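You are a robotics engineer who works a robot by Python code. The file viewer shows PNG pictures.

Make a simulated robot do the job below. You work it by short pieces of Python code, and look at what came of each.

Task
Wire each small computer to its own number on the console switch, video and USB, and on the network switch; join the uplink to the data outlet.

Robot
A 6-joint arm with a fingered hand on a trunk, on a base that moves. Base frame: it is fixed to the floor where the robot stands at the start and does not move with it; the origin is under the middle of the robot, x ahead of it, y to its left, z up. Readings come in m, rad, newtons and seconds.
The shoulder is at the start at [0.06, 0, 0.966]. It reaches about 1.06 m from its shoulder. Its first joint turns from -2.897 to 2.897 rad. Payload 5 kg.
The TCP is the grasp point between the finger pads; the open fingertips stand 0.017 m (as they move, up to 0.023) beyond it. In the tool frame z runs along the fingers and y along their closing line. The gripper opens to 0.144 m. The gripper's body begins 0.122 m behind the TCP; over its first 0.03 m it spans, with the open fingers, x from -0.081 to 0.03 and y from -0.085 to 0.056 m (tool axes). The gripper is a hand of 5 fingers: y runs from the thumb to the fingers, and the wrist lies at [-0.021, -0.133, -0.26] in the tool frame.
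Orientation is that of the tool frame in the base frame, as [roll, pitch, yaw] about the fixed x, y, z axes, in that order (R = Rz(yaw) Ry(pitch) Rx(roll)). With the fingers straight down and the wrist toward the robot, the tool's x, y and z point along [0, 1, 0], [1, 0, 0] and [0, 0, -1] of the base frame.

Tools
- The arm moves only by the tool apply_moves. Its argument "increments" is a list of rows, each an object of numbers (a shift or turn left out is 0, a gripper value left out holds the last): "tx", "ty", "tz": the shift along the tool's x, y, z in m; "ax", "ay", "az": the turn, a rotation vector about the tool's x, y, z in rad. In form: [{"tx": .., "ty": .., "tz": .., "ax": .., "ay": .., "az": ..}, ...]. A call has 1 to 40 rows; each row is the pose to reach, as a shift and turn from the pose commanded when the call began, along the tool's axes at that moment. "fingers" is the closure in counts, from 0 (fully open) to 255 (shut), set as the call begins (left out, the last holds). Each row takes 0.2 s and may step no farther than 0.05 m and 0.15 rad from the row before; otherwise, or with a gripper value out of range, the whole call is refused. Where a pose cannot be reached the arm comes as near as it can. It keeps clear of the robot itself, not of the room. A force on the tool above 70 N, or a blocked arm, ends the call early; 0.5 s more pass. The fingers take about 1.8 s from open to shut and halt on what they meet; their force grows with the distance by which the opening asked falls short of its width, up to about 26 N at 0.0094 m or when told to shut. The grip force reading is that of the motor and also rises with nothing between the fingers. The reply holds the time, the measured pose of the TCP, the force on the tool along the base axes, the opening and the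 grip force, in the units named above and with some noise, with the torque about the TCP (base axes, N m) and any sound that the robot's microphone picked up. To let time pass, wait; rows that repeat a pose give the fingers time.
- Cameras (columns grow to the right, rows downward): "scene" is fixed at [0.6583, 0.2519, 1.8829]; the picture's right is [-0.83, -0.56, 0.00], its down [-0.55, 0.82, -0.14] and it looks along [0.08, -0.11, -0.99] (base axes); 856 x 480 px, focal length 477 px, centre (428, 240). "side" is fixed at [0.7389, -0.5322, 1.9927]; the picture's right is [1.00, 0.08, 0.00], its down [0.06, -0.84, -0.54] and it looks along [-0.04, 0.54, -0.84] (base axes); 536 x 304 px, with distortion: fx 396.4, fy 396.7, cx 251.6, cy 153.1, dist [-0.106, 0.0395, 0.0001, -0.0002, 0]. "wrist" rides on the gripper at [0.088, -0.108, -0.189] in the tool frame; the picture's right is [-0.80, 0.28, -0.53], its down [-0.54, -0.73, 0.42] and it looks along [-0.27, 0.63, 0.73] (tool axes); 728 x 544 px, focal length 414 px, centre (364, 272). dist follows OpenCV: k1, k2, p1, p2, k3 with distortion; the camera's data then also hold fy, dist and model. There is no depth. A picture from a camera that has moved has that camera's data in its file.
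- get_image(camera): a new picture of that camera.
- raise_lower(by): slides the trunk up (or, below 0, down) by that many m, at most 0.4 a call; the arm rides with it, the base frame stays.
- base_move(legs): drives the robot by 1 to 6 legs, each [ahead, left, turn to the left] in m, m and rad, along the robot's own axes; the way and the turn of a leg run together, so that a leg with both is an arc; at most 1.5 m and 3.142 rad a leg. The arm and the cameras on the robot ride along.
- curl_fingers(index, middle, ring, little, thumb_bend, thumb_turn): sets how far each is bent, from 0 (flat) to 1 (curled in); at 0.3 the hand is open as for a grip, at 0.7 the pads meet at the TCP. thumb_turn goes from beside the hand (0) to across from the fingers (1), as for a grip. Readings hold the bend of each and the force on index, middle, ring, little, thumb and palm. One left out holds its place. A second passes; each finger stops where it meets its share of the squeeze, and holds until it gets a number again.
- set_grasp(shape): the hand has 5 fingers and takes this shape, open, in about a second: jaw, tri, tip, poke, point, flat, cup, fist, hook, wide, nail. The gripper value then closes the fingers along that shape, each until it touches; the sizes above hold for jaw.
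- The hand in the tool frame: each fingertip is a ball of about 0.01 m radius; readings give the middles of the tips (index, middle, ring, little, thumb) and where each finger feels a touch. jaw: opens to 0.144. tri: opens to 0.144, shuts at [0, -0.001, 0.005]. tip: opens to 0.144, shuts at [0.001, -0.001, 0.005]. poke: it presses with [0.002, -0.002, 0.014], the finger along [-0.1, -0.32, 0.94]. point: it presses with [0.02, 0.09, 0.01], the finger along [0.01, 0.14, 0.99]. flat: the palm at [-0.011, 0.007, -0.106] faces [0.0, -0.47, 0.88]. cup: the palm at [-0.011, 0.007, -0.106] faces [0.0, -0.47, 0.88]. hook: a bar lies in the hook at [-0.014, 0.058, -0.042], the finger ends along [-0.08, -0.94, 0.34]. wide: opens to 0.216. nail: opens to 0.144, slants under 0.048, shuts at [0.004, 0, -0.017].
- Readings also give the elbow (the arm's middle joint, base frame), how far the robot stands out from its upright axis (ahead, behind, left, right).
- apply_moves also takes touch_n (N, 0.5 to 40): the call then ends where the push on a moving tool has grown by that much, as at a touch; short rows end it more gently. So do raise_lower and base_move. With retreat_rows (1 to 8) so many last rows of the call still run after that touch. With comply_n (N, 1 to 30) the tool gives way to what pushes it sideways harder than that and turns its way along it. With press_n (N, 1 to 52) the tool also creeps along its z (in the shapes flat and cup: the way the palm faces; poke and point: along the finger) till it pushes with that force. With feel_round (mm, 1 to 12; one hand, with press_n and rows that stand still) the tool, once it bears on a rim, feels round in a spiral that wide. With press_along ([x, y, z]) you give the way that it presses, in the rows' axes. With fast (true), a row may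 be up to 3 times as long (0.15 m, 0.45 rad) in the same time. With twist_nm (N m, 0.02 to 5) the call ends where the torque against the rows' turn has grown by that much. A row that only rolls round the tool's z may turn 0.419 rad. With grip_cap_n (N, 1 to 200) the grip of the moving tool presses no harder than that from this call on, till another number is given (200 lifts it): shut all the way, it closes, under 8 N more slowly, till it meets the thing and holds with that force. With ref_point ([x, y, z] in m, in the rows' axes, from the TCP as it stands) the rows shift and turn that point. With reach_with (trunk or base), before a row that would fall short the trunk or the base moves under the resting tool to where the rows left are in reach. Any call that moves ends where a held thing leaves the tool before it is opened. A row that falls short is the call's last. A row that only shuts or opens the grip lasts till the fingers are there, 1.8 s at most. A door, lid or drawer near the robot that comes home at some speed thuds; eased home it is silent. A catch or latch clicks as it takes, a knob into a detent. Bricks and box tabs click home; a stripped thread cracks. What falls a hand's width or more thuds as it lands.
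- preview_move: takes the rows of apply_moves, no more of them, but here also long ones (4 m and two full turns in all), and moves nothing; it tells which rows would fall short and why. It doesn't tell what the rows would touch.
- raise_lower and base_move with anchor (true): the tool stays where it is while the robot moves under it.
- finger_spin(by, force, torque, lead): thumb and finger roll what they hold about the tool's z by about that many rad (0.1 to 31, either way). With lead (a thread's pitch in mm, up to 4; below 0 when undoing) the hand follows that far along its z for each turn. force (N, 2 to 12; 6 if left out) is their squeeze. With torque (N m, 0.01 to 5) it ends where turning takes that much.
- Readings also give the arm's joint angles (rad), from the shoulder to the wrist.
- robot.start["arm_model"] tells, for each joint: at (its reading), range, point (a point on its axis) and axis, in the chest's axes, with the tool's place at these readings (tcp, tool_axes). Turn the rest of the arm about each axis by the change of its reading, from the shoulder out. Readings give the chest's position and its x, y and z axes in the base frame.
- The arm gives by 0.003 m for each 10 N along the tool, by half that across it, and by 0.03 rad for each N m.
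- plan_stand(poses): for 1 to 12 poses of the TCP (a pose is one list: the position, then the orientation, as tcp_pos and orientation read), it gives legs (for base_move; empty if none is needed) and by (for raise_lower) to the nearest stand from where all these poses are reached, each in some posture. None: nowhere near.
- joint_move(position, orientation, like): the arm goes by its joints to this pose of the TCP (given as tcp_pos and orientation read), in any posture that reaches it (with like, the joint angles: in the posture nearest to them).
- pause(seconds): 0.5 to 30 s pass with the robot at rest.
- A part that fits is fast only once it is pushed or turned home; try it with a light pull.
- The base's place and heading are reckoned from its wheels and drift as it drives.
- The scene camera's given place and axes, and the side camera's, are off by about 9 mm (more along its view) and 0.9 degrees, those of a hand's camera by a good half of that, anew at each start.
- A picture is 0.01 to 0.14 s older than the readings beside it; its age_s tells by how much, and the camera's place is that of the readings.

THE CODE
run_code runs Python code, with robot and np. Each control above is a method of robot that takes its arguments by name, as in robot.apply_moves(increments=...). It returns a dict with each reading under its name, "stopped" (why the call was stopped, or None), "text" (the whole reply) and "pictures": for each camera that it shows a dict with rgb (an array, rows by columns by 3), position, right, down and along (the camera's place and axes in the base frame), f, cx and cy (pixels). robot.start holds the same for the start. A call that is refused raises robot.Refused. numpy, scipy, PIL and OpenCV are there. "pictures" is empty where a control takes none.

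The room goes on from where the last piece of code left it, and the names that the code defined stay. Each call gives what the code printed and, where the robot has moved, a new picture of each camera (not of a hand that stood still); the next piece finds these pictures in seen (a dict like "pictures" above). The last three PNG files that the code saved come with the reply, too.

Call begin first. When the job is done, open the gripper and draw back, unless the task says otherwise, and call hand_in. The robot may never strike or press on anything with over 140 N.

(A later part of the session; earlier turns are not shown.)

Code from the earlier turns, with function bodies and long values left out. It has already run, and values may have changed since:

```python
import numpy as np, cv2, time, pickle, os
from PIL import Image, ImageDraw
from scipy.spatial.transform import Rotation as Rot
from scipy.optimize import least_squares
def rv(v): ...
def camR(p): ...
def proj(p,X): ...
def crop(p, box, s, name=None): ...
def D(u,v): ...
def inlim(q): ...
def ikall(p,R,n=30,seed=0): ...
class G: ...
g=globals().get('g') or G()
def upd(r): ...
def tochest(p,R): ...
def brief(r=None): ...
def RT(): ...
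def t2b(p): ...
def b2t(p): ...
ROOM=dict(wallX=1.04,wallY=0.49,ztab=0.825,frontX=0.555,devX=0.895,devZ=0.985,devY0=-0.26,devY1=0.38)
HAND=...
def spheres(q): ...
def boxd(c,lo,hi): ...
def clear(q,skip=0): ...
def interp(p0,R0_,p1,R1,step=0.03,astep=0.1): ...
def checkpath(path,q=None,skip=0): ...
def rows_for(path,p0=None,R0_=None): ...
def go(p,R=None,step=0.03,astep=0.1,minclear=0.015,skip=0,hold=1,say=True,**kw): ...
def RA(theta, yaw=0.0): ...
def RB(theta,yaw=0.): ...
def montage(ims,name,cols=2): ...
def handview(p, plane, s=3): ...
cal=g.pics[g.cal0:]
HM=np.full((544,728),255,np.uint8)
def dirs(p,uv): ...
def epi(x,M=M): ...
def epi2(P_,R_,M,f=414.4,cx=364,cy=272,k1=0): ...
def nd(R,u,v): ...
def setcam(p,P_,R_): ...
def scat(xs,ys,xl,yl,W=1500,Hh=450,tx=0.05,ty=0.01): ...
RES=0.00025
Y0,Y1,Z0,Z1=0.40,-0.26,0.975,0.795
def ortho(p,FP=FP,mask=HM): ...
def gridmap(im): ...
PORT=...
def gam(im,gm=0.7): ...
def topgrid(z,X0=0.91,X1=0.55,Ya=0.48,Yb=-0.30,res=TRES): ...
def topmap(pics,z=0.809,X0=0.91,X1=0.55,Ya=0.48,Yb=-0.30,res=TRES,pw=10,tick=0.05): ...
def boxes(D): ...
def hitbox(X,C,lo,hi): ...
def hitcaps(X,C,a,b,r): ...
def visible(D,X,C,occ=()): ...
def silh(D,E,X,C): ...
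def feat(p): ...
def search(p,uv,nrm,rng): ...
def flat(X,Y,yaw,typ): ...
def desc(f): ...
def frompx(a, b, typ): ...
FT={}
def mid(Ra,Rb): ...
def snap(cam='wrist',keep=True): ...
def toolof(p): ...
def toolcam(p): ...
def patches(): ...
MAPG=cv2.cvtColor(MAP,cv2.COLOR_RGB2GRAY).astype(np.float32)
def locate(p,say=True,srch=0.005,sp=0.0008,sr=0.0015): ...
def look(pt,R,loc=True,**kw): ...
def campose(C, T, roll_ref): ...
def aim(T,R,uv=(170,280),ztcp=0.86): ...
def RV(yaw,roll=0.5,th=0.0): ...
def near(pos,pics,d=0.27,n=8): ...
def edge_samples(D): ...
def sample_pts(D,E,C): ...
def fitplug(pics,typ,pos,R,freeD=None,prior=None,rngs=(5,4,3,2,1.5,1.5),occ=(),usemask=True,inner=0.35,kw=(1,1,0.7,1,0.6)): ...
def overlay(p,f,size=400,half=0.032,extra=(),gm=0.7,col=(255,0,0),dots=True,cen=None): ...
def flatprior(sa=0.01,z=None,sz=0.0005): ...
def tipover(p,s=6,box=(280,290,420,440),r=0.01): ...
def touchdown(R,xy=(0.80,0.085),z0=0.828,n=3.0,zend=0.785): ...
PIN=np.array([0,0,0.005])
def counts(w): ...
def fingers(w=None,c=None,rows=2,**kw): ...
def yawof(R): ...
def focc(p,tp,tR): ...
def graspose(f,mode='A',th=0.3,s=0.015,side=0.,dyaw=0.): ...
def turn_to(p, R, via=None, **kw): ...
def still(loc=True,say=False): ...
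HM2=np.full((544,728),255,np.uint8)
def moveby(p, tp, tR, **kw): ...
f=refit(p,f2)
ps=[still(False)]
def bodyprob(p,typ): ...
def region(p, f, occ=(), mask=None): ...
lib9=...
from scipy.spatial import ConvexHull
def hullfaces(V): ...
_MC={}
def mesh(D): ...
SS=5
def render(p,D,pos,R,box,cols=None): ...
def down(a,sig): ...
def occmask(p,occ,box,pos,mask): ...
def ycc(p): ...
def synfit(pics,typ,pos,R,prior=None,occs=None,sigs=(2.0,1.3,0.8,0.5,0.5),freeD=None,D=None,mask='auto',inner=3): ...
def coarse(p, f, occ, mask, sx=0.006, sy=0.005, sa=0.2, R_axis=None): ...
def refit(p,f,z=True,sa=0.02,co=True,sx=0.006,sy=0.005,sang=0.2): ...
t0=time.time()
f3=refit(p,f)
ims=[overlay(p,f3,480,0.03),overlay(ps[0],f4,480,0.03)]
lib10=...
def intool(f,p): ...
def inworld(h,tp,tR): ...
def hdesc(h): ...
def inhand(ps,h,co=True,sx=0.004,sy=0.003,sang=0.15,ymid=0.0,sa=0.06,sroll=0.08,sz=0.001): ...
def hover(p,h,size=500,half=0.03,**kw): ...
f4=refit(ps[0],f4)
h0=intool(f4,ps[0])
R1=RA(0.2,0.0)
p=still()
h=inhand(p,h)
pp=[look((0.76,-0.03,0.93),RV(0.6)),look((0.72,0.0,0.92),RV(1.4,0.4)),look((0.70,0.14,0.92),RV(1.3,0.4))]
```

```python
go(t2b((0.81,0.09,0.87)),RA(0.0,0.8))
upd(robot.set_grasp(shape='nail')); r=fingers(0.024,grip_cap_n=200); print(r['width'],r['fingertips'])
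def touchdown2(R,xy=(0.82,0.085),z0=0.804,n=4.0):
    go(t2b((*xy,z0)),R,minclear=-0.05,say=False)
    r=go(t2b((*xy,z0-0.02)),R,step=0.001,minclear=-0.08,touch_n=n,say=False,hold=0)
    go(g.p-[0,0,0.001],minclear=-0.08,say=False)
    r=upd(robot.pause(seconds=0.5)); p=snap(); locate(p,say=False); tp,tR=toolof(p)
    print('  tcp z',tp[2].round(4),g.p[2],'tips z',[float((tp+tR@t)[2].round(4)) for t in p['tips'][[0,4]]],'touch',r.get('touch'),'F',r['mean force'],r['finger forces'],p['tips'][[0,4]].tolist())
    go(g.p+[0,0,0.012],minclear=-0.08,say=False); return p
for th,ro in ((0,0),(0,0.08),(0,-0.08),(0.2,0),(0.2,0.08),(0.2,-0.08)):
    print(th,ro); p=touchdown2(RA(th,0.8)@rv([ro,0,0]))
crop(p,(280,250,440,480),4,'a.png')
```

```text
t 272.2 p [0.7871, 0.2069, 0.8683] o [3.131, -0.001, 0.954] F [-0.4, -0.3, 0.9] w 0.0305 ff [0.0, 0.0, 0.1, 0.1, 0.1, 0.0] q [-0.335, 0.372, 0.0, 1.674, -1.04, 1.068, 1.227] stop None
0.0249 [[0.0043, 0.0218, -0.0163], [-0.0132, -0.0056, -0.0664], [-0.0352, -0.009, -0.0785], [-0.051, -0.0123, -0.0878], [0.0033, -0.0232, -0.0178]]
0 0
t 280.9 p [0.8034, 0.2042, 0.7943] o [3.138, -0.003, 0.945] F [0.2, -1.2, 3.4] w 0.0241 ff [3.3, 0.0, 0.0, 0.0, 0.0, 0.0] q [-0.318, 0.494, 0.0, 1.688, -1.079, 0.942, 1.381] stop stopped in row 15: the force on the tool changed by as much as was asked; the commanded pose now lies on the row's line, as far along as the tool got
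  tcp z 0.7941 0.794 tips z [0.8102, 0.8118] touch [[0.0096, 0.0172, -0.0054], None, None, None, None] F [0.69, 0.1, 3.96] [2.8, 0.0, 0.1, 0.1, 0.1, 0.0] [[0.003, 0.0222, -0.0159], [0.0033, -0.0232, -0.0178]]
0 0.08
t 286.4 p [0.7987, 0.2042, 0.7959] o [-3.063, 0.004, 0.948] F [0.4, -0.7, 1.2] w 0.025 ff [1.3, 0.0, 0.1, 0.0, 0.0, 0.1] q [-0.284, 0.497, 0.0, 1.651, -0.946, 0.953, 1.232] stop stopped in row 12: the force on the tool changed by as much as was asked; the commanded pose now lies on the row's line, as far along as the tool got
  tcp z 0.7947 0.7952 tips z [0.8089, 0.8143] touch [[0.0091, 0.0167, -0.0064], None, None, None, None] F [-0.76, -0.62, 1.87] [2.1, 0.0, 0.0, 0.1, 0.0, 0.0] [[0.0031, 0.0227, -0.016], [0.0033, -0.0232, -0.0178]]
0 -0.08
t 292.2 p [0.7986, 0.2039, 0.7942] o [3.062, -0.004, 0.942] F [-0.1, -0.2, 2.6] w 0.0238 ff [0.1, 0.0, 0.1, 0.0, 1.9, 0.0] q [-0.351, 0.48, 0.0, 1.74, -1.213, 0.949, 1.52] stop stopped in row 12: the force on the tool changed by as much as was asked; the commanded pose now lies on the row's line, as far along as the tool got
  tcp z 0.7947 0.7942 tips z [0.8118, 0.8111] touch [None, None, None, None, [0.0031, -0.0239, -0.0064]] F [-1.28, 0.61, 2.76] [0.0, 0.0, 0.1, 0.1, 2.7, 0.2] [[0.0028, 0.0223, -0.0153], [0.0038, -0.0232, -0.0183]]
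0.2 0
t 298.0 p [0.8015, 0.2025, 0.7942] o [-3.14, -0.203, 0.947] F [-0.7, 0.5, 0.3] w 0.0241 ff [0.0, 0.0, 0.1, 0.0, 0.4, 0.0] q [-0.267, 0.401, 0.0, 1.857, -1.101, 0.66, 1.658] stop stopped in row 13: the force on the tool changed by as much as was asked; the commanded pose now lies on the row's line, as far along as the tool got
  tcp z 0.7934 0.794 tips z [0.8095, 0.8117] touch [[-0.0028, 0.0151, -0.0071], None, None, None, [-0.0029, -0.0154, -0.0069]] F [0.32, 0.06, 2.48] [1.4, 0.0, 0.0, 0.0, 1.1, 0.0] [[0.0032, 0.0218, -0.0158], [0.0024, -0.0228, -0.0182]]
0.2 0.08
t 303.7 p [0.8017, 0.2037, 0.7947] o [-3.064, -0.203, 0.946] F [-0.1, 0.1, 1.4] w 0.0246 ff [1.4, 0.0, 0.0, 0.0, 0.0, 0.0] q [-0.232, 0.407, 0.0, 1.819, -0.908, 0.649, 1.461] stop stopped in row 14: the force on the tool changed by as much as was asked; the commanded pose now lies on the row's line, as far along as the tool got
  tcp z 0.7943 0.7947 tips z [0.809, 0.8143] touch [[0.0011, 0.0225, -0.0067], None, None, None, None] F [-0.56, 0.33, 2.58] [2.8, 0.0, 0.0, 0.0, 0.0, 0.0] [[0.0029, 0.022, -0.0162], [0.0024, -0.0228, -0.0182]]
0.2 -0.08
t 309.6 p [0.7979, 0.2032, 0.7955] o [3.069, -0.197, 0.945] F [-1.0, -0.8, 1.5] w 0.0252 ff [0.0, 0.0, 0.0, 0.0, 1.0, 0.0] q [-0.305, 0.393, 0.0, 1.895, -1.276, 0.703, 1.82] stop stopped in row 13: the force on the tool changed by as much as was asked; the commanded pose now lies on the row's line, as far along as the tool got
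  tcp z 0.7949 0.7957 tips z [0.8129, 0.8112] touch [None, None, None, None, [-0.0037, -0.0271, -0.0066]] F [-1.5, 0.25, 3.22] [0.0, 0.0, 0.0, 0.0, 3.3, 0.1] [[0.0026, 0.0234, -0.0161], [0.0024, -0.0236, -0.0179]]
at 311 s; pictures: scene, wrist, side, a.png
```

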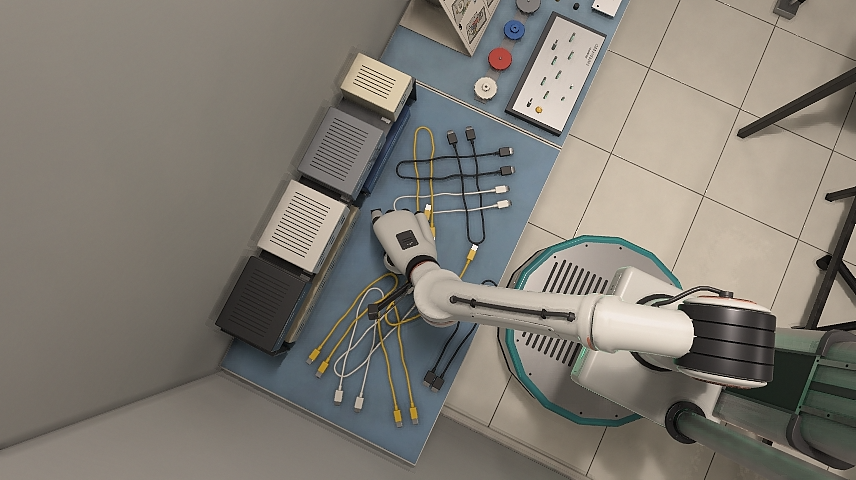

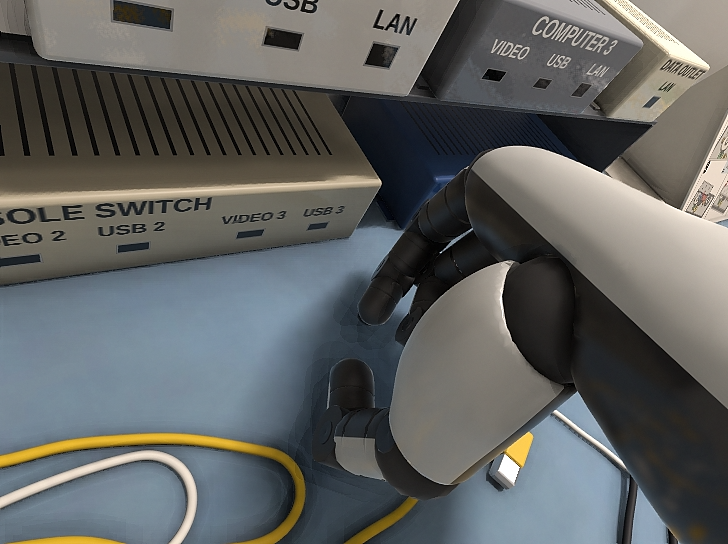

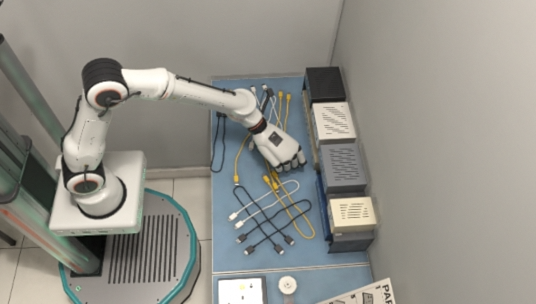

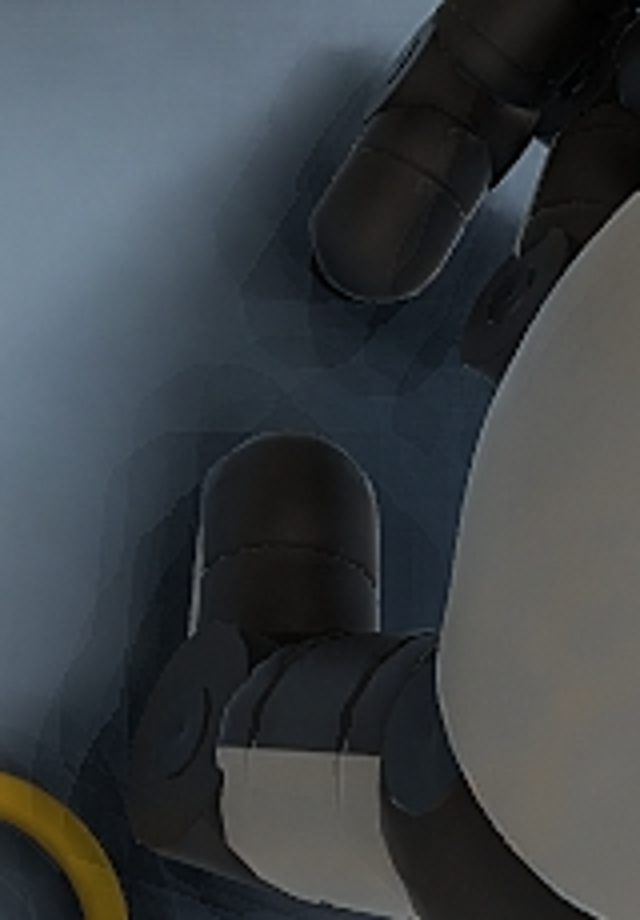

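```python
lib11 = r'''
HTIP=[((0,0.018,0.004),0.010),((0,-0.018,0.004),0.010),((0.003,0.031,-0.016),0.013),((0.002,-0.034,-0.024),0.014),((0.007,0.046,-0.046),0.015),((0.008,-0.05,-0.075),0.018)]
HNAIL=[((0.003,0.018,-0.016),0.009),((0.003,-0.018,-0.018),0.0105),((0.003,0.044,-0.025),0.0115),((0.003,-0.054,-0.025),0.013),((0.007,0.06,-0.055),0.015),((0.008,-0.064,-0.077),0.018)]
def setmode(sh):
    global PIN,HM2,HM
    g.shape=sh; HM2=np.full((544,728),255,np.uint8); HM=np.full((544,728),255,np.uint8)
    if sh=='nail':
        PIN=np.array([0.0033,0,-0.017]); g.pinh=0.0094; HAND[:6]=HNAIL
        cv2.fillPoly(HM2,[np.array([(388,380),(392,345),(393,320),(368,275),(395,225),(460,168),(478,142),(545,140),(728,208),(728,544),(645,544),(570,412),(450,503),(410,505),(310,462),(310,415),(330,396),(388,398)])],0)
        cv2.fillPoly(HM,[np.array([(325,365),(348,310),(395,225),(460,168),(478,142),(545,140),(728,208),(728,544),(645,544),(570,412),(450,505),(410,508),(305,468),(305,415)])],0)
    else:
        PIN=np.array([0,0,0.005]); g.pinh=0.0125; HAND[:6]=HTIP
        cv2.fillPoly(HM2,[np.array([(380,380),(398,335),(372,275),(395,230),(460,168),(478,142),(545,140),(728,208),(728,544),(645,544),(570,412),(500,438),(410,468),(372,440)])],0)
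        cv2.fillPoly(HM,[np.array([(305,378),(335,315),(395,230),(460,168),(478,142),(545,140),(728,208),(728,544),(645,544),(570,412),(500,438),(410,468),(308,425)])],0)
def shape(sh):
    upd(robot.set_grasp(shape=sh)); setmode(sh)
def focc(p,tp,tR):
    i,t=p['tips'][0]+[0,0.0007,0],p['tips'][4]; W=lambda v:tp+tR@np.asarray(v)
    if t[2]<-0.008: return [(W(i),W(i+[0,0.024,-0.009]),0.0100),(W(t),W(t+[0,-0.034,-0.007]),0.0116)]
    return [(W(i),W(i+[0.003,0.014,-0.024]),0.0102),(W(t),W(t+[0.002,-0.014,-0.028]),0.0118),(W(t+[0.002,-0.014,-0.028]),W([0.008,-0.05,-0.075]),0.016),(W([0.008,-0.05,-0.075]),W([0.01,-0.04,-0.11]),0.022)]
def graspose(f,mode='A',th=0.2,s=0.015,side=0.,dyaw=0.,roll=0.):
    yaw=yawof(f['R'])+dyaw; R=(RA if mode=='A' else RB)(th,yaw); R=rv(rv([0,0,yaw+g.psi])[:,0]*roll)@R; c=f['pos']+f['R']@np.array([-s,side,0]); c[2]=ROOM['ztab']+g.pinh
    return c-R@PIN,R
def mk(typ,a,b):
    pos,R=frompx(a,b,typ); return dict(pos=pos,R=R,typ=typ,D=g.DIM[typ])
def grip():
    r=g.r; return 'w %s ff %s/%s tips %s %s touch %s F %s'%(r['width'],r['finger_force'],r['finger forces'],r['fingertips'][0],r['fingertips'][4],r.get('touch'),r.get('mean force',r['force']))
'''
open('lib11.py','w').write(lib11); exec(lib11); setmode('nail')
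f=mk('Y',(943,550),(896,550))
tp,tR=graspose(f)
go(g.p+[0,0,0.06],minclear=-0.01); go(t2b((0.68,0.02,0.87)),RA(0.2,0.0))
turn_to(tp+[0,0,0.05],tR); go(tp+[0,0,0.014],tR,minclear=0.005)
p=still(); f=refit(p,f); print(desc(f),p.get('loc'),g.r['width'])
montage([overlay(p,f,600,0.045)],'a.png',1)
```

```text
t 312.0 p [0.7995, 0.205, 0.8661] o [3.063, -0.198, 0.945] F [0.2, -0.3, 0.2] w 0.0248 ff [0.0, 0.0, 0.0, 0.1, 0.0, 0.0] q [-0.307, 0.291, 0.0, 1.845, -1.136, 0.803, 1.585] stop None
t 314.2 p [0.6697, 0.1178, 0.8701] o [-3.141, -0.197, 0.152] F [-0.4, -0.2, 0.2] w 0.0248 ff [0.1, 0.0, 0.0, 0.1, 0.1, 0.1] q [-0.361, 0.15, 0.0, 1.988, -1.129, 1.408, 1.932] stop None
t 317.8 p [0.6281, 0.1143, 0.843] o [-3.14, -0.199, -1.429] F [0.3, 0.6, 0.1] w 0.0248 ff [0.0, 0.1, 0.0, 0.0, 0.1, 0.0] q [-0.178, 0.552, 0.0, 1.492, -0.829, 2.203, 2.615] stop None
t 318.8 p [0.6255, 0.1161, 0.8068] o [-3.14, -0.2, -1.427] F [0.8, -0.5, 0.1] w 0.0248 ff [0.1, 0.0, 0.0, 0.0, 0.0, 0.0] q [-0.182, 0.588, 0.0, 1.531, -0.757, 2.084, 2.69] stop None
Y pos [0.635  0.0085 0.806 ] yaw/pitch/roll [-88.5  -0.3   0.6] n 1 rms 0.36 sd [0.16 0.06 0.26] None 0.0248
at 319 s; pictures: scene, wrist, side, a.png
```

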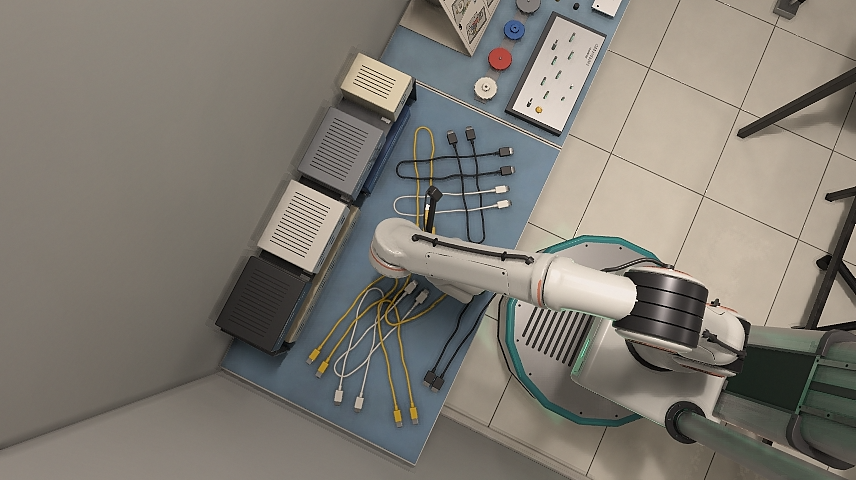

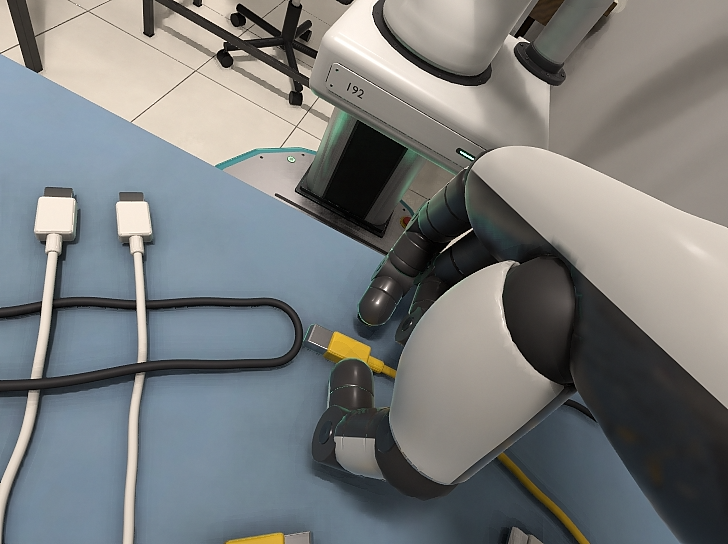

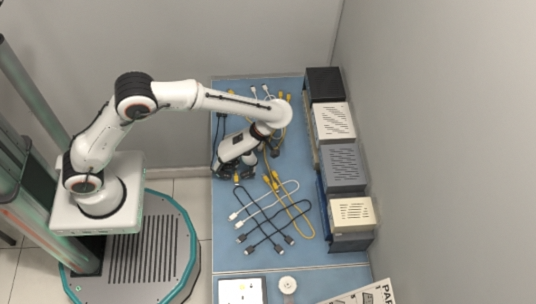

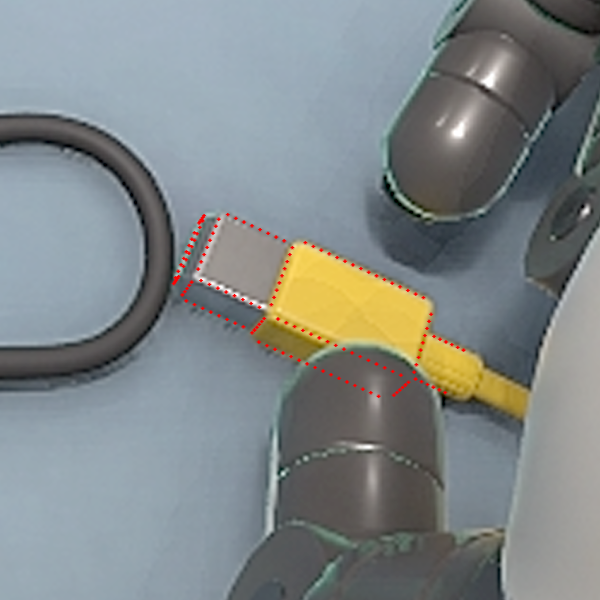

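```python
tp,tR=graspose(f,s=0.014)
moveby(p,tp+[0,0,0.005],tR,minclear=-0.02,step=0.005)
r=go(g.p-[0,0,0.010],step=0.001,minclear=-0.05,touch_n=3.5,hold=0)
upd(robot.apply_moves(increments=[{}]*4,press_n=3)); print(grip()); ps=[snap()]
upd(robot.apply_moves(increments=[{}]*6,fingers=255,grip_cap_n=5,press_n=3)); print(grip()); ps.append(snap())
h0=intool(refit(ps[0],f),ps[0]); print(hdesc(h0)); hs=[h0,inhand(ps[1],h0)]; print(hdesc(hs[-1]))
for cap in (10,16):
    fingers(c=255,rows=3,grip_cap_n=cap); print(grip()); ps.append(snap()); hs.append(inhand(ps[-1],hs[-1])); print(hdesc(hs[-1]))
go(g.p+[0,0,0.016],step=0.004,minclear=-0.05); ps.append(still(False)); print(grip()); hs.append(inhand(ps[-1],hs[-1])); print(hdesc(hs[-1]))
upd(robot.pause(seconds=4)); ps.append(still(False)); print(grip()); hs.append(inhand(ps[-1],hs[-1])); print(hdesc(hs[-1]))
montage([hover(q,h) for q,h in zip(ps,hs)],'a.png',3)
```

```text
t 320.1 p [0.6254, 0.1156, 0.7968] o [3.14, -0.199, -1.396] F [0.0, -0.6, -0.3] w 0.0248 ff [0.1, 0.0, 0.0, 0.1, 0.0, 0.0] q [-0.188, 0.595, 0.0, 1.541, -0.759, 2.059, 2.683] stop None
t 322.3 p [0.6262, 0.116, 0.7931] o [3.14, -0.199, -1.396] F [-1.1, 0.0, 1.0] w 0.0248 ff [0.7, 0.0, 0.0, 0.0, 0.0, 0.1] q [-0.188, 0.602, 0.0, 1.543, -0.752, 2.047, 2.691] stop stopped in row 8: the force on the tool changed by as much as was asked; the commanded pose now lies on the row's line, as far along as the tool got
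w 0.0234 ff 0.0/[2.1, 0.0, 0.0, 0.0, 1.0, 0.0] tips [0.0048, 0.022, -0.0157] [0.0035, -0.0232, -0.018] touch [[-0.0031, 0.0147, -0.0066], None, None, None, [-0.0019, -0.0151, -0.0073]] F [-0.42, -0.08, 3.46]
w 0.0105 ff 4.9/[5.0, 0.1, 0.0, 0.1, 4.4, 0.0] tips [0.0038, 0.0143, -0.0154] [0.0032, -0.0186, -0.0189] touch [[0.0021, 0.0077, -0.0124], None, None, None, [0.0018, -0.0078, -0.0157]] F [0.11, -0.3, 2.27]
Y tilt 10.5 yaw -0.2 roll 0.8 pinch(mm) [-15.4  -0.8   4.8] tip [30.4 -0.9 -7.1] rms 0.36 sd [0.17 0.06 0.24 0.54 0.51 0.35]
Y tilt 10.9 yaw -1.4 roll 1.9 pinch(mm) [-14.9  -0.6   4.7] tip [29.8 -1.4 -7.1] rms 0.49 sd [0.17 0.24 0.35 0.76 0.56 0.37]
w 0.0093 ff 10.3/[9.3, 0.0, 0.1, 0.1, 10.3, 0.0] tips [0.0052, 0.0129, -0.0162] [0.0032, -0.0166, -0.0181] touch [[0.0041, 0.0056, -0.0147], None, None, None, [0.0022, -0.0079, -0.0163]] F [0.25, -0.38, 2.59]
Y tilt 11.0 yaw -1.6 roll 2.1 pinch(mm) [-14.9  -0.5   4.9] tip [29.9 -1.5 -6.9] rms 0.37 sd [0.18 0.28 0.4  0.9  0.65 0.42]
w 0.0085 ff 15.9/[14.6, 0.1, 0.1, 0.0, 15.6, 0.0] tips [0.0052, 0.0129, -0.0162] [0.0032, -0.0166, -0.0181] touch [[0.0016, 0.0054, -0.0129], None, None, None, [0.0019, -0.008, -0.0153]] F [0.61, -0.42, 3.11]
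Y tilt 11.2 yaw -1.8 roll 3.1 pinch(mm) [-15.   -0.6   4.9] tip [29.9 -1.7 -6.8] rms 0.44 sd [0.15 0.22 0.32 0.72 0.55 0.35]
t 328.2 p [0.6248, 0.1161, 0.809] o [3.14, -0.199, -1.396] F [0.9, 0.1, -0.1] w 0.0084 ff [7.8, 0.0, 0.1, 0.0, 7.7, 0.1] q [-0.188, 0.583, 0.0, 1.534, -0.773, 2.087, 2.667] stop None
w 0.0084 ff 7.3/[7.7, 0.0, 0.0, 0.0, 7.7, 0.0] tips [0.004, 0.0128, -0.0166] [0.0032, -0.0166, -0.0181] touch [[0.0038, 0.0058, -0.0167], None, None, None, [0.0031, -0.0075, -0.0171]] F [0.2, -0.01, 0.0]
Y tilt 11.5 yaw -1.3 roll 3.9 pinch(mm) [-15.   -0.6   5.4] tip [29.7 -1.6 -6.2] rms 0.37 sd [0.18 0.24 0.36 0.91 0.58 0.41]
w 0.0084 ff 7.1/[7.8, 0.0, 0.0, 0.0, 7.8, 0.0] tips [0.004, 0.0128, -0.0166] [0.0032, -0.0166, -0.0181] touch [[0.0043, 0.0055, -0.0157], None, None, None, [0.0028, -0.0084, -0.0171]] F [0.03, -0.06, 0.28]
Y tilt 11.6 yaw -1.3 roll 3.9 pinch(mm) [-14.9  -0.5   5.4] tip [29.7 -1.5 -6.1] rms 0.36 sd [0.17 0.25 0.37 0.88 0.55 0.39]
at 333 s; pictures: scene, wrist, side, a.png
```

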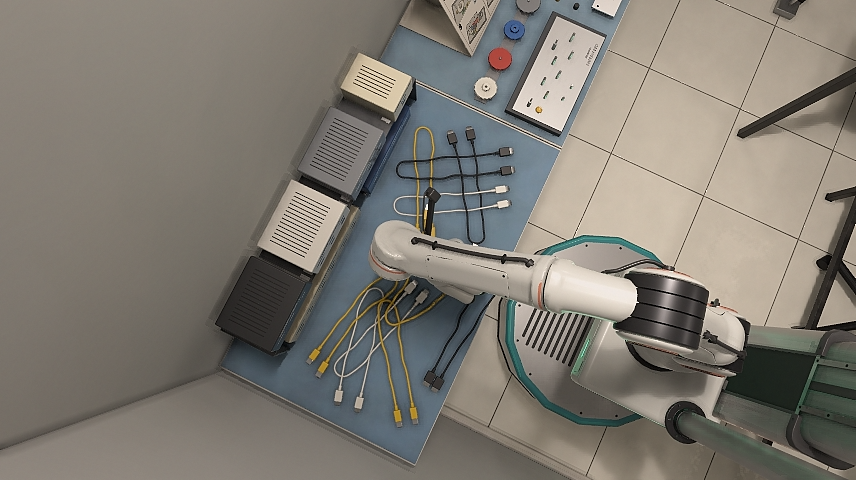

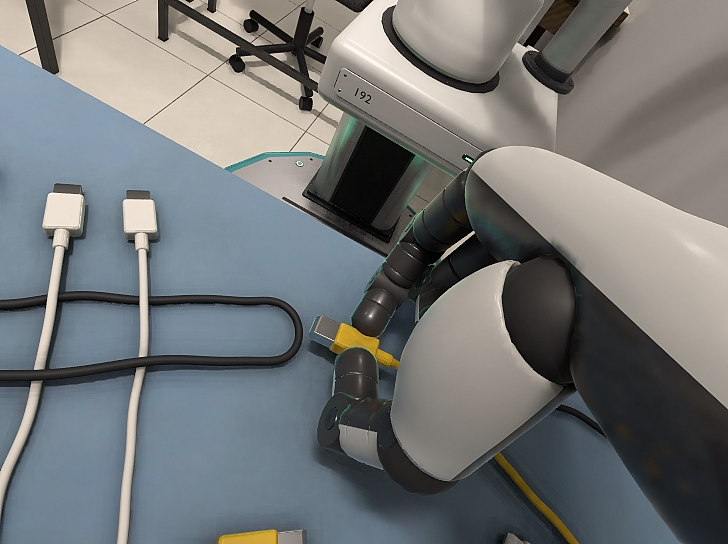

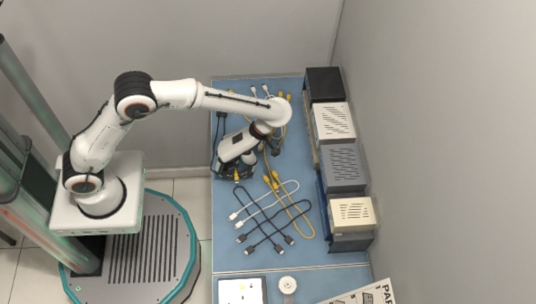

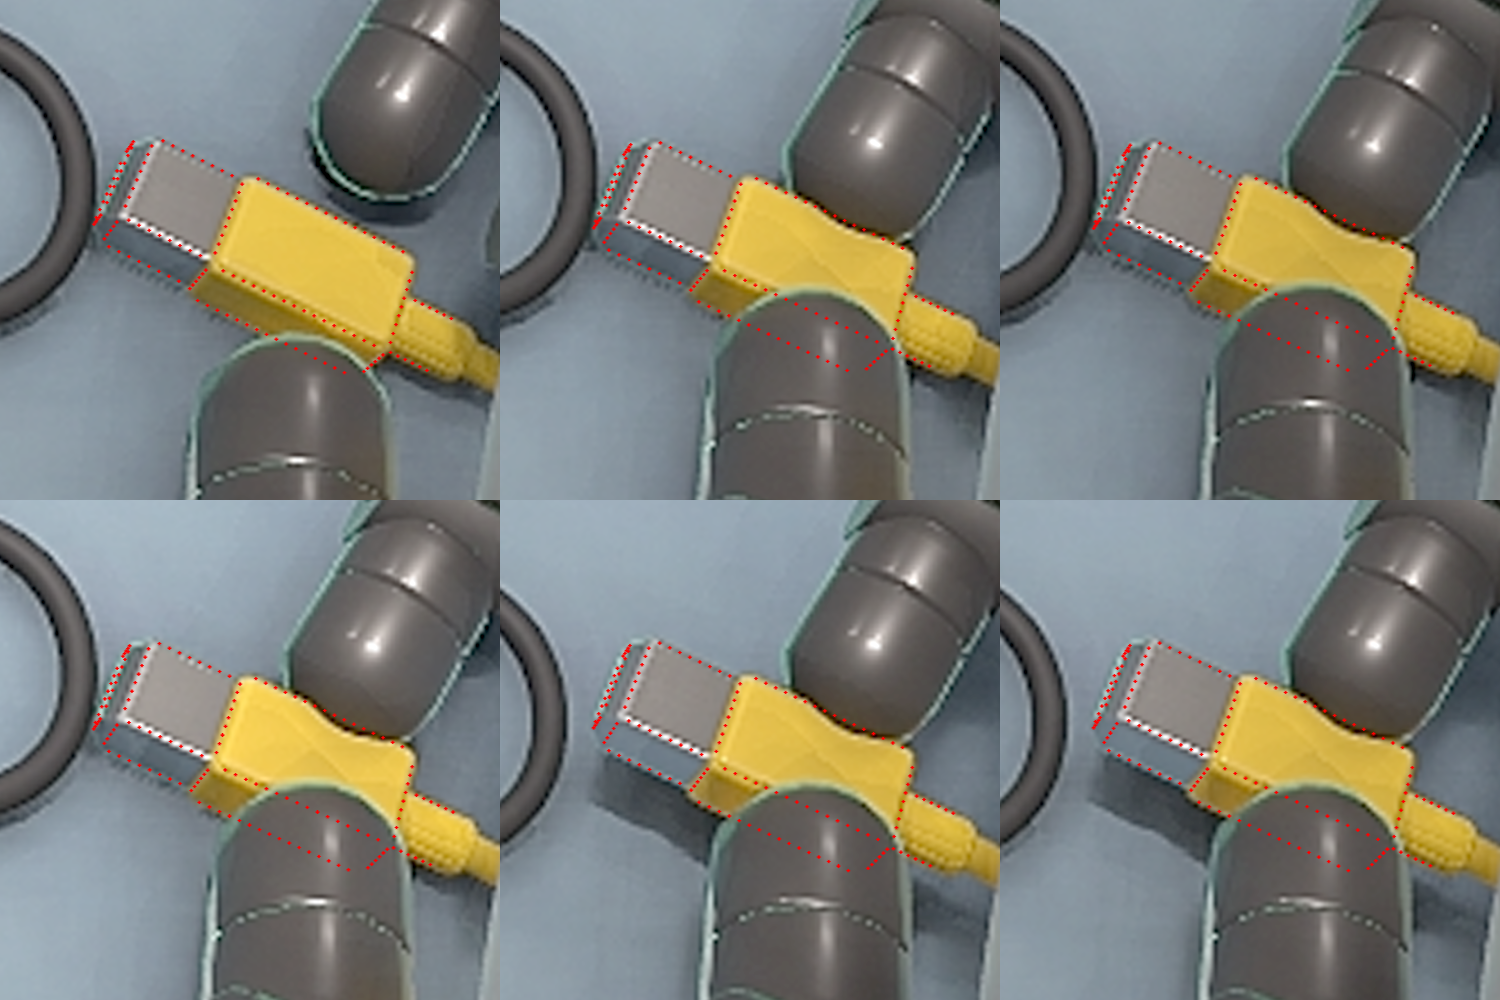

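```python
h=hs[-1]
fingers(c=255,rows=3,grip_cap_n=14); print(grip()); p=snap(); h=inhand(p,h); print(hdesc(h)); ims=[hover(p,h)]
def at(X,Y,z,yaw,th=0.2):
    R=RA(th,np.radians(yaw)); return t2b((X,Y,z))-R@PIN,R
for wp in [(0.637,0.0,0.845,-85),(0.65,-0.04,0.845,-65),(0.675,-0.075,0.845,-45),(0.715,-0.105,0.845,-25),(0.77,-0.125,0.845,-5)]:
    r=go(*at(*wp),step=0.01,astep=0.06,minclear=0.0,say=False)
    p=still(); print(grip()); h=inhand(p,h); print(hdesc(h)); ims.append(hover(p,h))
    if r['stopped'] or abs(h['R'][1,0])>0.2 or abs(h['R'][1,2])>0.25: break
montage(ims,'a.png',3)
```

```text
w 0.0078 ff 6.4/[5.8, 0.0, 0.1, 0.0, 5.8, 0.0] tips [0.0049, 0.0132, -0.0157] [0.0044, -0.0185, -0.0178] touch [[0.0038, 0.0047, -0.0164], None, None, None, [0.0024, -0.0091, -0.0169]] F [-0.09, -0.22, 0.19]
Y tilt 11.7 yaw -0.5 roll 3.2 pinch(mm) [-15.2  -0.6   6. ] tip [29.8 -1.2 -5.4] rms 0.47 sd [0.17 0.24 0.36 0.97 0.66 0.43]
w 0.0078 ff 6.5/[6.0, 0.0, 0.1, 0.1, 6.0, 0.0] tips [0.0049, 0.0132, -0.0157] [0.0029, -0.0167, -0.0178] touch [[0.0035, 0.0051, -0.0165], None, None, None, [0.0022, -0.0078, -0.0164]] F [0.16, 0.25, 0.08]
Y tilt 12.2 yaw -1.0 roll 2.4 pinch(mm) [-14.9  -0.3   6.5] tip [29.2 -1.1 -4.8] rms 0.40 sd [0.18 0.26 0.39 0.8  0.68 0.43]
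w 0.0079 ff 6.6/[5.8, 0.1, 0.0, 0.0, 6.0, 0.1] tips [0.0049, 0.0132, -0.0157] [0.0033, -0.0183, -0.0171] touch [[0.0052, 0.0048, -0.0159], None, None, None, [0.0025, -0.0092, -0.0166]] F [0.1, 0.19, -0.4]
Y tilt 11.6 yaw -0.5 roll 2.6 pinch(mm) [-15.   -0.5   6.1] tip [29.6 -1.  -5.4] rms 0.51 sd [0.17 0.25 0.36 0.78 0.71 0.46]
w 0.0079 ff 6.3/[5.8, 0.1, 0.0, 0.0, 6.0, 0.0] tips [0.0049, 0.0132, -0.0157] [0.0033, -0.0183, -0.0171] touch [[0.0053, 0.0049, -0.015], None, None, None, [0.0036, -0.0089, -0.0172]] F [0.15, -0.03, -0.41]
Y tilt 11.0 yaw 0.1 roll 2.1 pinch(mm) [-15.   -0.4   6.5] tip [29.7 -0.5 -5.3] rms 0.54 sd [0.17 0.25 0.38 0.77 0.7  0.47]
w 0.0079 ff 6.3/[5.9, 0.1, 0.0, 0.0, 5.9, 0.0] tips [0.0049, 0.0132, -0.0157] [0.0033, -0.0183, -0.0171] touch [[0.0049, 0.005, -0.0153], None, None, None, [0.0036, -0.0092, -0.0172]] F [-0.01, 0.14, -0.13]
Y tilt 9.9 yaw 0.6 roll 3.1 pinch(mm) [-15.1  -0.4   6.7] tip [29.9 -0.4 -5.6] rms 0.64 sd [0.16 0.25 0.35 0.84 0.56 0.42]
w 0.0084 ff 6.1/[6.0, 0.1, 0.0, 0.0, 6.0, 0.1] tips [0.0049, 0.0132, -0.0157] [0.0046, -0.0168, -0.018] touch [[0.0052, 0.0059, -0.0156], None, None, None, [0.0029, -0.0076, -0.0158]] F [0.4, -0.03, -0.41]
Y tilt 8.0 yaw 0.5 roll 3.3 pinch(mm) [-15.1  -0.    7. ] tip [30.3 -0.2 -6.2] rms 0.73 sd [0.19 0.25 0.42 0.8  0.67 0.48]
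at 348 s; pictures: scene, wrist, side, a.png
```

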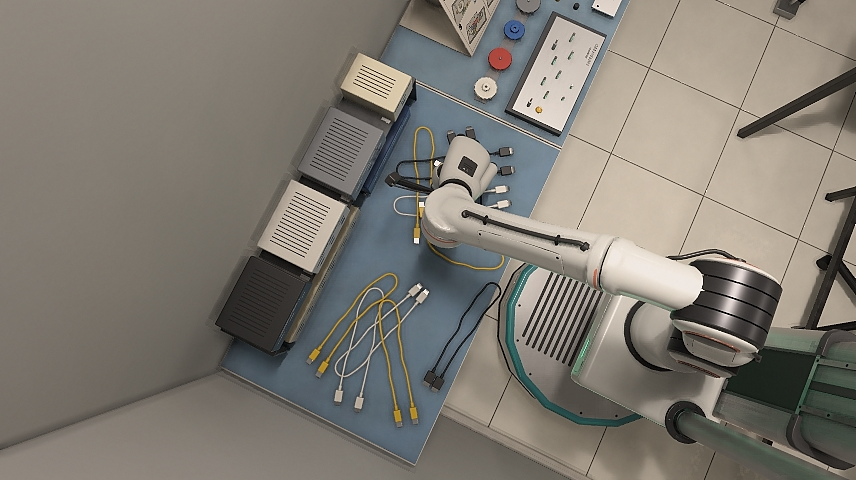

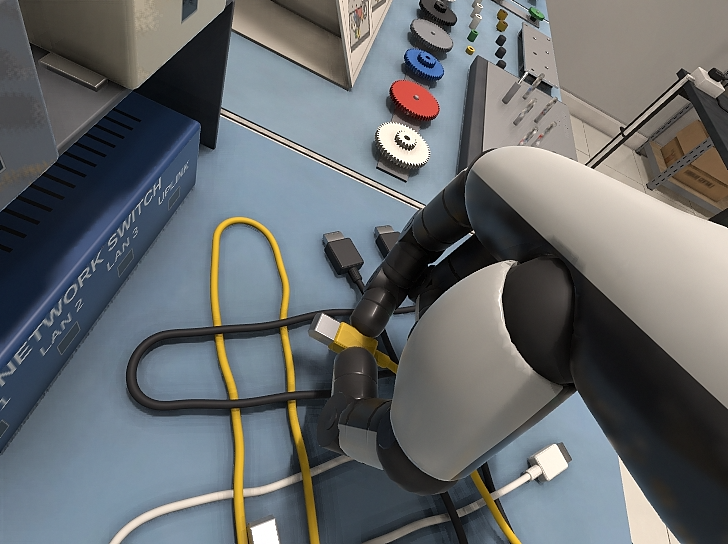

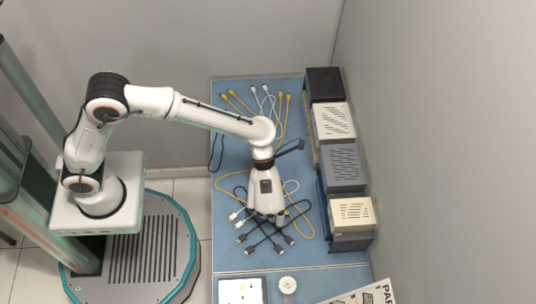

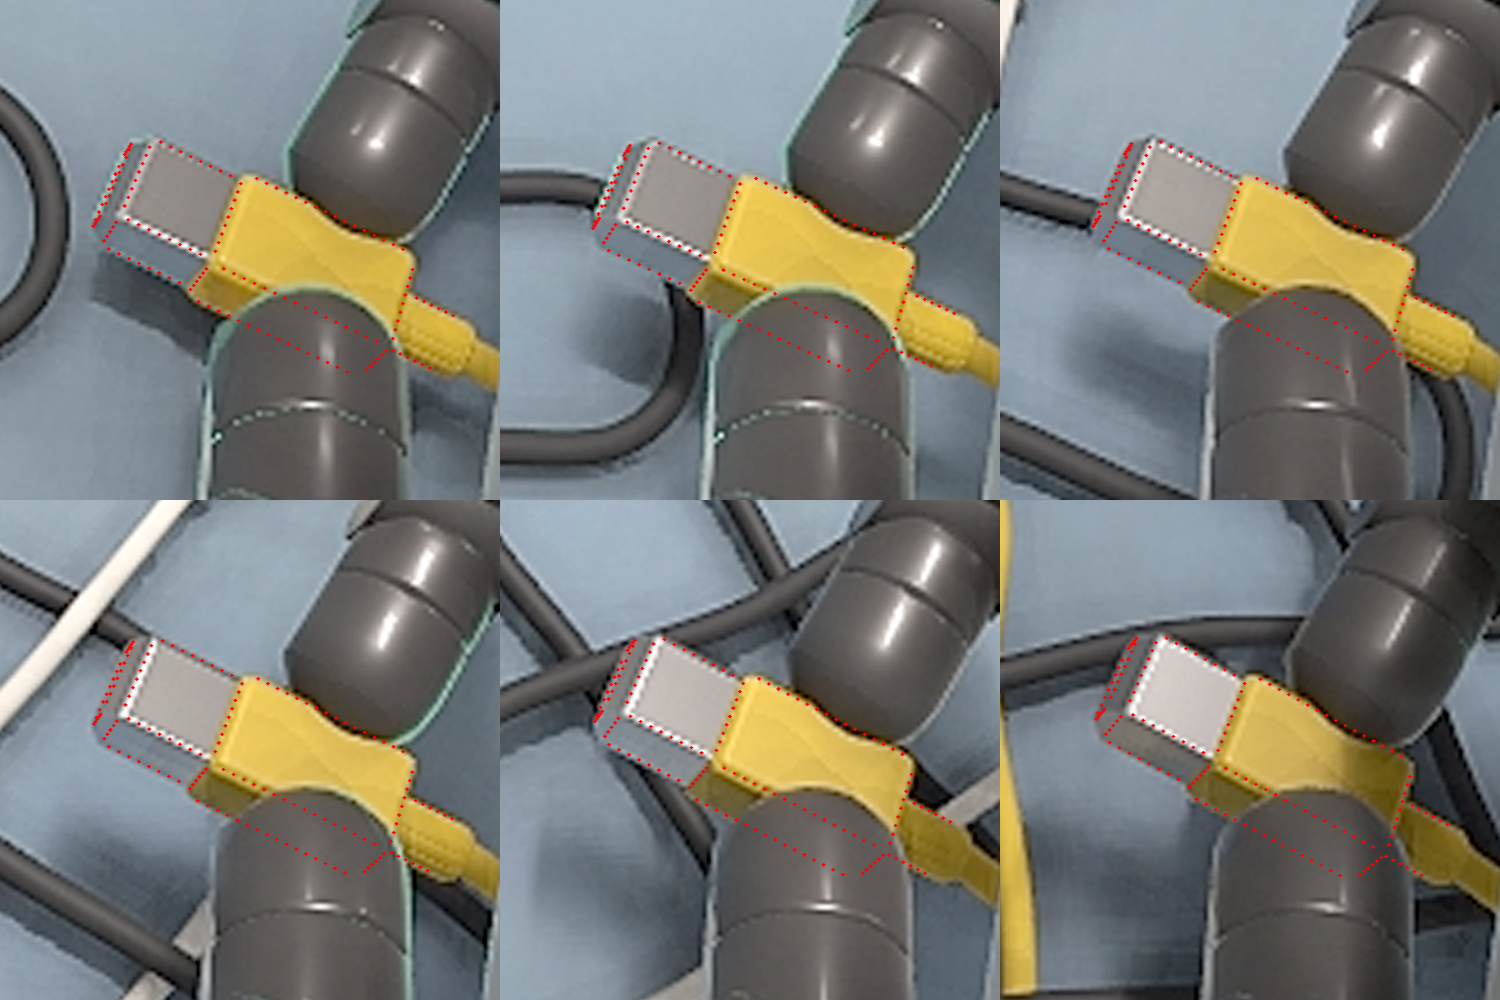

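```python
TX0,TX1=1.02,0.90
def topplane(z,res=RES,Ya=Y0,Yb=Y1):
    YY,XX=np.meshgrid(np.arange(Ya,Yb,-res),np.arange(TX0,TX1,-res)); return t2b(np.stack([XX,YY,np.full_like(XX,z)],-1))
setmode('tip'); HMt=HM.copy(); setmode('nail')
good=[p for p in cal if p['position'][2]>1.08]
for z in np.arange(0.9645,0.9695,0.0005):
    TP_=topplane(z,0.0005)[50:200]; L=[];Wt=[]
    for p in good:
        im,ok,v,dist=ortho(p,TP_,HMt); gr=im.mean(-1).astype(np.float32); gr=(gr-cv2.GaussianBlur(gr,(0,0),4))/(cv2.GaussianBlur(gr,(0,0),4)+10); L.append(gr); Wt.append(ok*(dist<0.35))
    L=np.array(L);Wt=np.array(Wt,float); m=(L*Wt).sum(0)/(Wt.sum(0)+1e-6); out=[]
    for ya,yb in ((0.35,0.24),(0.185,0.075),(0.02,-0.09),(-0.165,-0.215)):
        sl=slice(int((Y0-ya)/0.0005),int((Y0-yb)/0.0005)); out.append(round(float((m[:,sl]**2).mean()*1000),2))
    print(round(z,4),out)
```

```text
0.9645 [8.38, 64.65, 43.67, 54.57]
0.965 [8.55, 69.58, 44.12, 71.29]
0.9655 [8.65, 83.1, 52.46, 91.68]
0.966 [8.97, 105.04, 69.77, 111.97]
0.9665 [9.42, 133.38, 92.34, 128.73]
0.967 [9.64, 154.14, 109.22, 136.69]
0.9675 [9.51, 151.38, 109.56, 133.59]
0.968 [9.25, 131.29, 94.34, 121.2]
0.9685 [9.06, 106.6, 72.27, 101.96]
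0.969 [8.85, 85.47, 53.98, 81.86]
0.9695 [8.61, 71.35, 44.85, 63.06]
at 348 s; pictures: none, as the robot has not moved
```

```python
ZT=0.9672; TP_=topplane(ZT); acc=0;ws=0
for p in [q for q in cal if q['position'][2]>1.02]:
    im,ok,v,dist=ortho(p,TP_,HMt); w=ok*((-v[...,2]/dist)/dist)**4; acc=acc+im*w[...,None]; ws=ws+w
TMAP=(acc/(ws[...,None]+1e-9)).astype(np.uint8); TMAPG=cv2.cvtColor(TMAP,cv2.COLOR_RGB2GRAY).astype(np.float32)
Image.fromarray(gam(TMAP)).resize((1760,320)).save('b.png')
lib12 = r'''
def allpatches():
    out=[(0,y,z,hy,hz) for y,z,hy,hz in patches()]
    for yc,offs in ((0.2952,(-0.04,-0.02,0,0.02,0.04)),(0.1301,(-0.04,-0.02,0,0.02,0.04)),(-0.0349,(-0.04,-0.02,0,0.02,0.04)),(-0.19,(-0.012,0.012))):
        for o in offs:
            for x in (0.9255,0.9975): out.append((1,yc+o,x,0.010,0.007))
    return out
def locate(p,say=True,srch=0.003,sp=0.0008,sr=0.0013):
    P0=p['position'].copy(); R0_=camR(p).copy(); gr=cv2.cvtColor(p['rgb'],cv2.COLOR_RGB2GRAY).astype(np.float32); info=None
    for it in range(2):
        XS=[];UV=[];SG=[]
        for pl,y,z,hy,hz in allpatches():
            m=(int((srch if pl==0 else min(srch,0.003))/RES)+(6 if pl==0 else 0)) if it==0 else 8; V0=Z0 if pl==0 else TX0; MG=MAPG if pl==0 else TMAPG
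            cx,cy=int(round((Y0-y)/RES)),int(round((V0-z)/RES)); a,b=int(hy/RES),int(hz/RES)
            c=t2b((0.9,Y0-RES*cx,V0-RES*cy) if pl==0 else (V0-RES*cy,Y0-RES*cx,ZT)); v=c-p['position']; dist=np.linalg.norm(v); cosi=(v@RT()[:,0] if pl==0 else -v[2])/dist
            if v@p['along']<0.02 or cosi<(0.14 if pl==0 else 0.25): continue
            u0=proj(p,c)
            if not (0<u0[0]<727 and 0<u0[1]<543): continue
            yy,zz=np.meshgrid(Y0-RES*np.arange(cx-a-m,cx+a+m+1),V0-RES*np.arange(cy-b-m,cy+b+m+1)); W_=t2b(np.stack([np.full_like(yy,0.9),yy,zz] if pl==0 else [zz,yy,np.full_like(yy,ZT)],-1))
            uv=proj(p,W_).astype(np.float32); inn=uv[m:-m,m:-m]
            if inn.min()<1 or inn[...,0].max()>726 or inn[...,1].max()>542: continue
            if (HM[inn[...,1].astype(int),inn[...,0].astype(int)]==0).mean()>0.05: continue
            im=cv2.remap(gr,uv[...,0],uv[...,1],cv2.INTER_CUBIC,borderMode=cv2.BORDER_REPLICATE)
            Jm=np.array([(uv[b+m,a+m+4]-uv[b+m,a+m-4])/8,(uv[b+m+4,a+m]-uv[b+m-4,a+m])/8]).T; Cv=np.linalg.inv(Jm.T@Jm)*0.3
            w_,V=np.linalg.eigh(Cv); Cv=V@np.diag(np.maximum(w_-2.0,0.3))@V.T
            k=np.stack(np.meshgrid(np.arange(-18,19),np.arange(-18,19)),-1); ker=np.exp(-0.5*np.einsum('abi,ij,abj->ab',k,np.linalg.inv(Cv),k)); ker/=ker.sum()
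            T=cv2.filter2D(MG[max(0,cy-b-18):cy+b+19,cx-a-18:cx+a+19],-1,ker.astype(np.float32))[cy-b-max(0,cy-b-18):,18:][:2*b+1,:2*a+1]
            cc=cv2.matchTemplate(im,T,cv2.TM_CCOEFF_NORMED); j,i=np.unravel_index(cc.argmax(),cc.shape)
            if cc.max()<0.68 or min(i,j)==0 or max(i,j)==2*m: continue
            gx=(cc[j,i+1]-cc[j,i-1])/2; gy=(cc[j+1,i]-cc[j-1,i])/2
            Hs=np.array([[cc[j,i+1]+cc[j,i-1]-2*cc[j,i],(cc[j+1,i+1]+cc[j-1,i-1]-cc[j+1,i-1]-cc[j-1,i+1])/4],[0,cc[j+1,i]+cc[j-1,i]-2*cc[j,i]]]); Hs[1,0]=Hs[0,1]
            dd=np.clip(-np.linalg.solve(Hs-1e-7*np.eye(2),[gx,gy]),-1,1); di,dj=i+dd[0]-m,j+dd[1]-m
            XS.append(c); UV.append(proj(p,c+RT()@np.array([0,-di*RES,-dj*RES] if pl==0 else [-dj*RES,-di*RES,0]))); SG.append(np.hypot(0.2,(0.00012 if pl==0 else 0.0002)*p['f']/dist))
        if len(XS)<3: 
            if say: print('locate: too few',len(XS))
            return info
        XS=np.array(XS);UV=np.array(UV);SG=np.array(SG)[:,None]
        def res(x):
            setcam(p,P0+x[:3],rv(x[3:])@R0_); e=((proj(p,XS)-UV)/SG).ravel(); c=2.0
            return np.r_[np.sign(e)*c*np.sqrt(np.log1p((e/c)**2)),x[:3]/sp,x[3:]/sr]
        s=least_squares(res,np.zeros(6),x_scale=1e-3); res(s.x); e=np.linalg.norm(proj(p,XS)-UV,axis=1)/SG[:,0]
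        info=(len(XS),round(float(np.median(e)),2),(s.x*1000).round(1))
    p['loc']=info
    if say: print('locate',info)
    return info
def portpose(port,gap,h,dy=0.,dz=0.,pitch=0.,yaw=0.,roll=0.):
    # tool pose that puts the plug's tip gap before the socket's mouth
    y,z=PORT[port]; Rp=RT()@rv([0,0,yaw])@rv([0,-pitch,0])@rv([roll,0,0]); tR=Rp@h['R'].T; tip=h['pos']+h['R'][:,0]*h['D'][3]
    return t2b((0.9-gap,y+dy,z+dz))-tR@tip,tR
def tiperr(p,h,port):
    f=inworld(h,*toolof(p)); tip=b2t(f['pos']+f['R'][:,0]*h['D'][3]); e=Rot.from_matrix(RT().T@f['R']).as_euler('ZYX',degrees=True)
    return (tip-np.r_[0.9,PORT[port]])*1000,e
def inhand(ps,h,h0=None,co=True,sx=0.004,sy=0.003,sang=0.15,ymid=None,sa=0.06,sroll=0.06,sz=0.0007):
    ps=ps if isinstance(ps,list) else [ps]; qs=[]; occs=[]; h0=h0 or h.get('h0',h)
    for p in ps: qs.append(toolcam(p)); occs.append(focc(p,np.zeros(3),np.eye(3)))
    h=dict(h); h['D']=g.DIM[h['typ']]; pin0=h0['R'].T@(PIN-h0['pos']); R0_=h0['R']
    if ymid is None: ymid=np.mean([(p['tips'][0][1]+p['tips'][4][1])/2 for p in ps])+0.0008
    def pr(pn,Rn):
        pin=Rn.T@(PIN+[0,ymid,0]-pn); w=Rot.from_matrix(R0_.T@Rn).as_rotvec()
        return np.r_[pin[1]/0.0009,(pin[2]-pin0[2])/sz,w[0]/sroll,w[1]/sa,w[2]/sa]
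    pos,R=coarse(qs[0],h,occs[0],HM2,sx,sy,sang) if co else (h['pos'],h['R'])
    r=synfit(qs,h['typ'],pos,R,prior=pr,occs=occs,sigs=(1.3,0.8,0.5,0.5)); r['h0']=h0; return r
'''
open('lib12.py','w').write(lib12); exec(lib12)
h=inhand(g.pics[-1],h,h0); print(hdesc(h))
go(*portpose('L3',0.04,h),step=0.01,astep=0.05,minclear=0.0)
p=still(say=True); h=inhand(p,h); print(hdesc(h),grip()); print(tiperr(p,h,'L3'))
Image.fromarray(hover(p,h,600)).save('a.png')
```

```text
Y tilt 7.6 yaw 0.5 roll 3.1 pinch(mm) [-15.4  -1.1   5.4] tip [30.9 -1.1 -7.9] rms 0.73 sd [0.18 0.27 0.41 0.87 0.61 0.46]
t 349.4 p [0.841, -0.0075, 0.8069] o [3.086, -0.133, 0.157] F [0.2, -0.9, 0.5] w 0.0084 ff [6.0, 0.1, 0.0, 0.0, 5.9, 0.0] q [-0.049, 0.585, 0.0, 1.543, -1.176, 1.272, 1.728] stop None
locate (4, 0.13, array([-0. , -0.8, -0.4, -0. ,  0. , -0. ]))
Y tilt 9.1 yaw 0.5 roll 3.8 pinch(mm) [-15.2  -0.7   5.7] tip [30.3 -0.9 -7. ] rms 0.55 sd [0.14 0.22 0.34 0.82 0.7  0.54] w 0.0084 ff 6.0/[5.9, 0.0, 0.0, 0.0, 6.0, 0.1] tips [0.0049, 0.0132, -0.0157] [0.0046, -0.0168, -0.018] touch [[0.0051, 0.0062, -0.016], None, None, None, [0.0033, -0.0084, -0.0165]] F [-0.31, 0.09, -0.16]
(array([-41.5002,   1.1003,  -2.0314]), array([-0.1962,  1.2483,  0.7256]))
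at 350 s; pictures: scene, wrist, side, b.png, a.png
```

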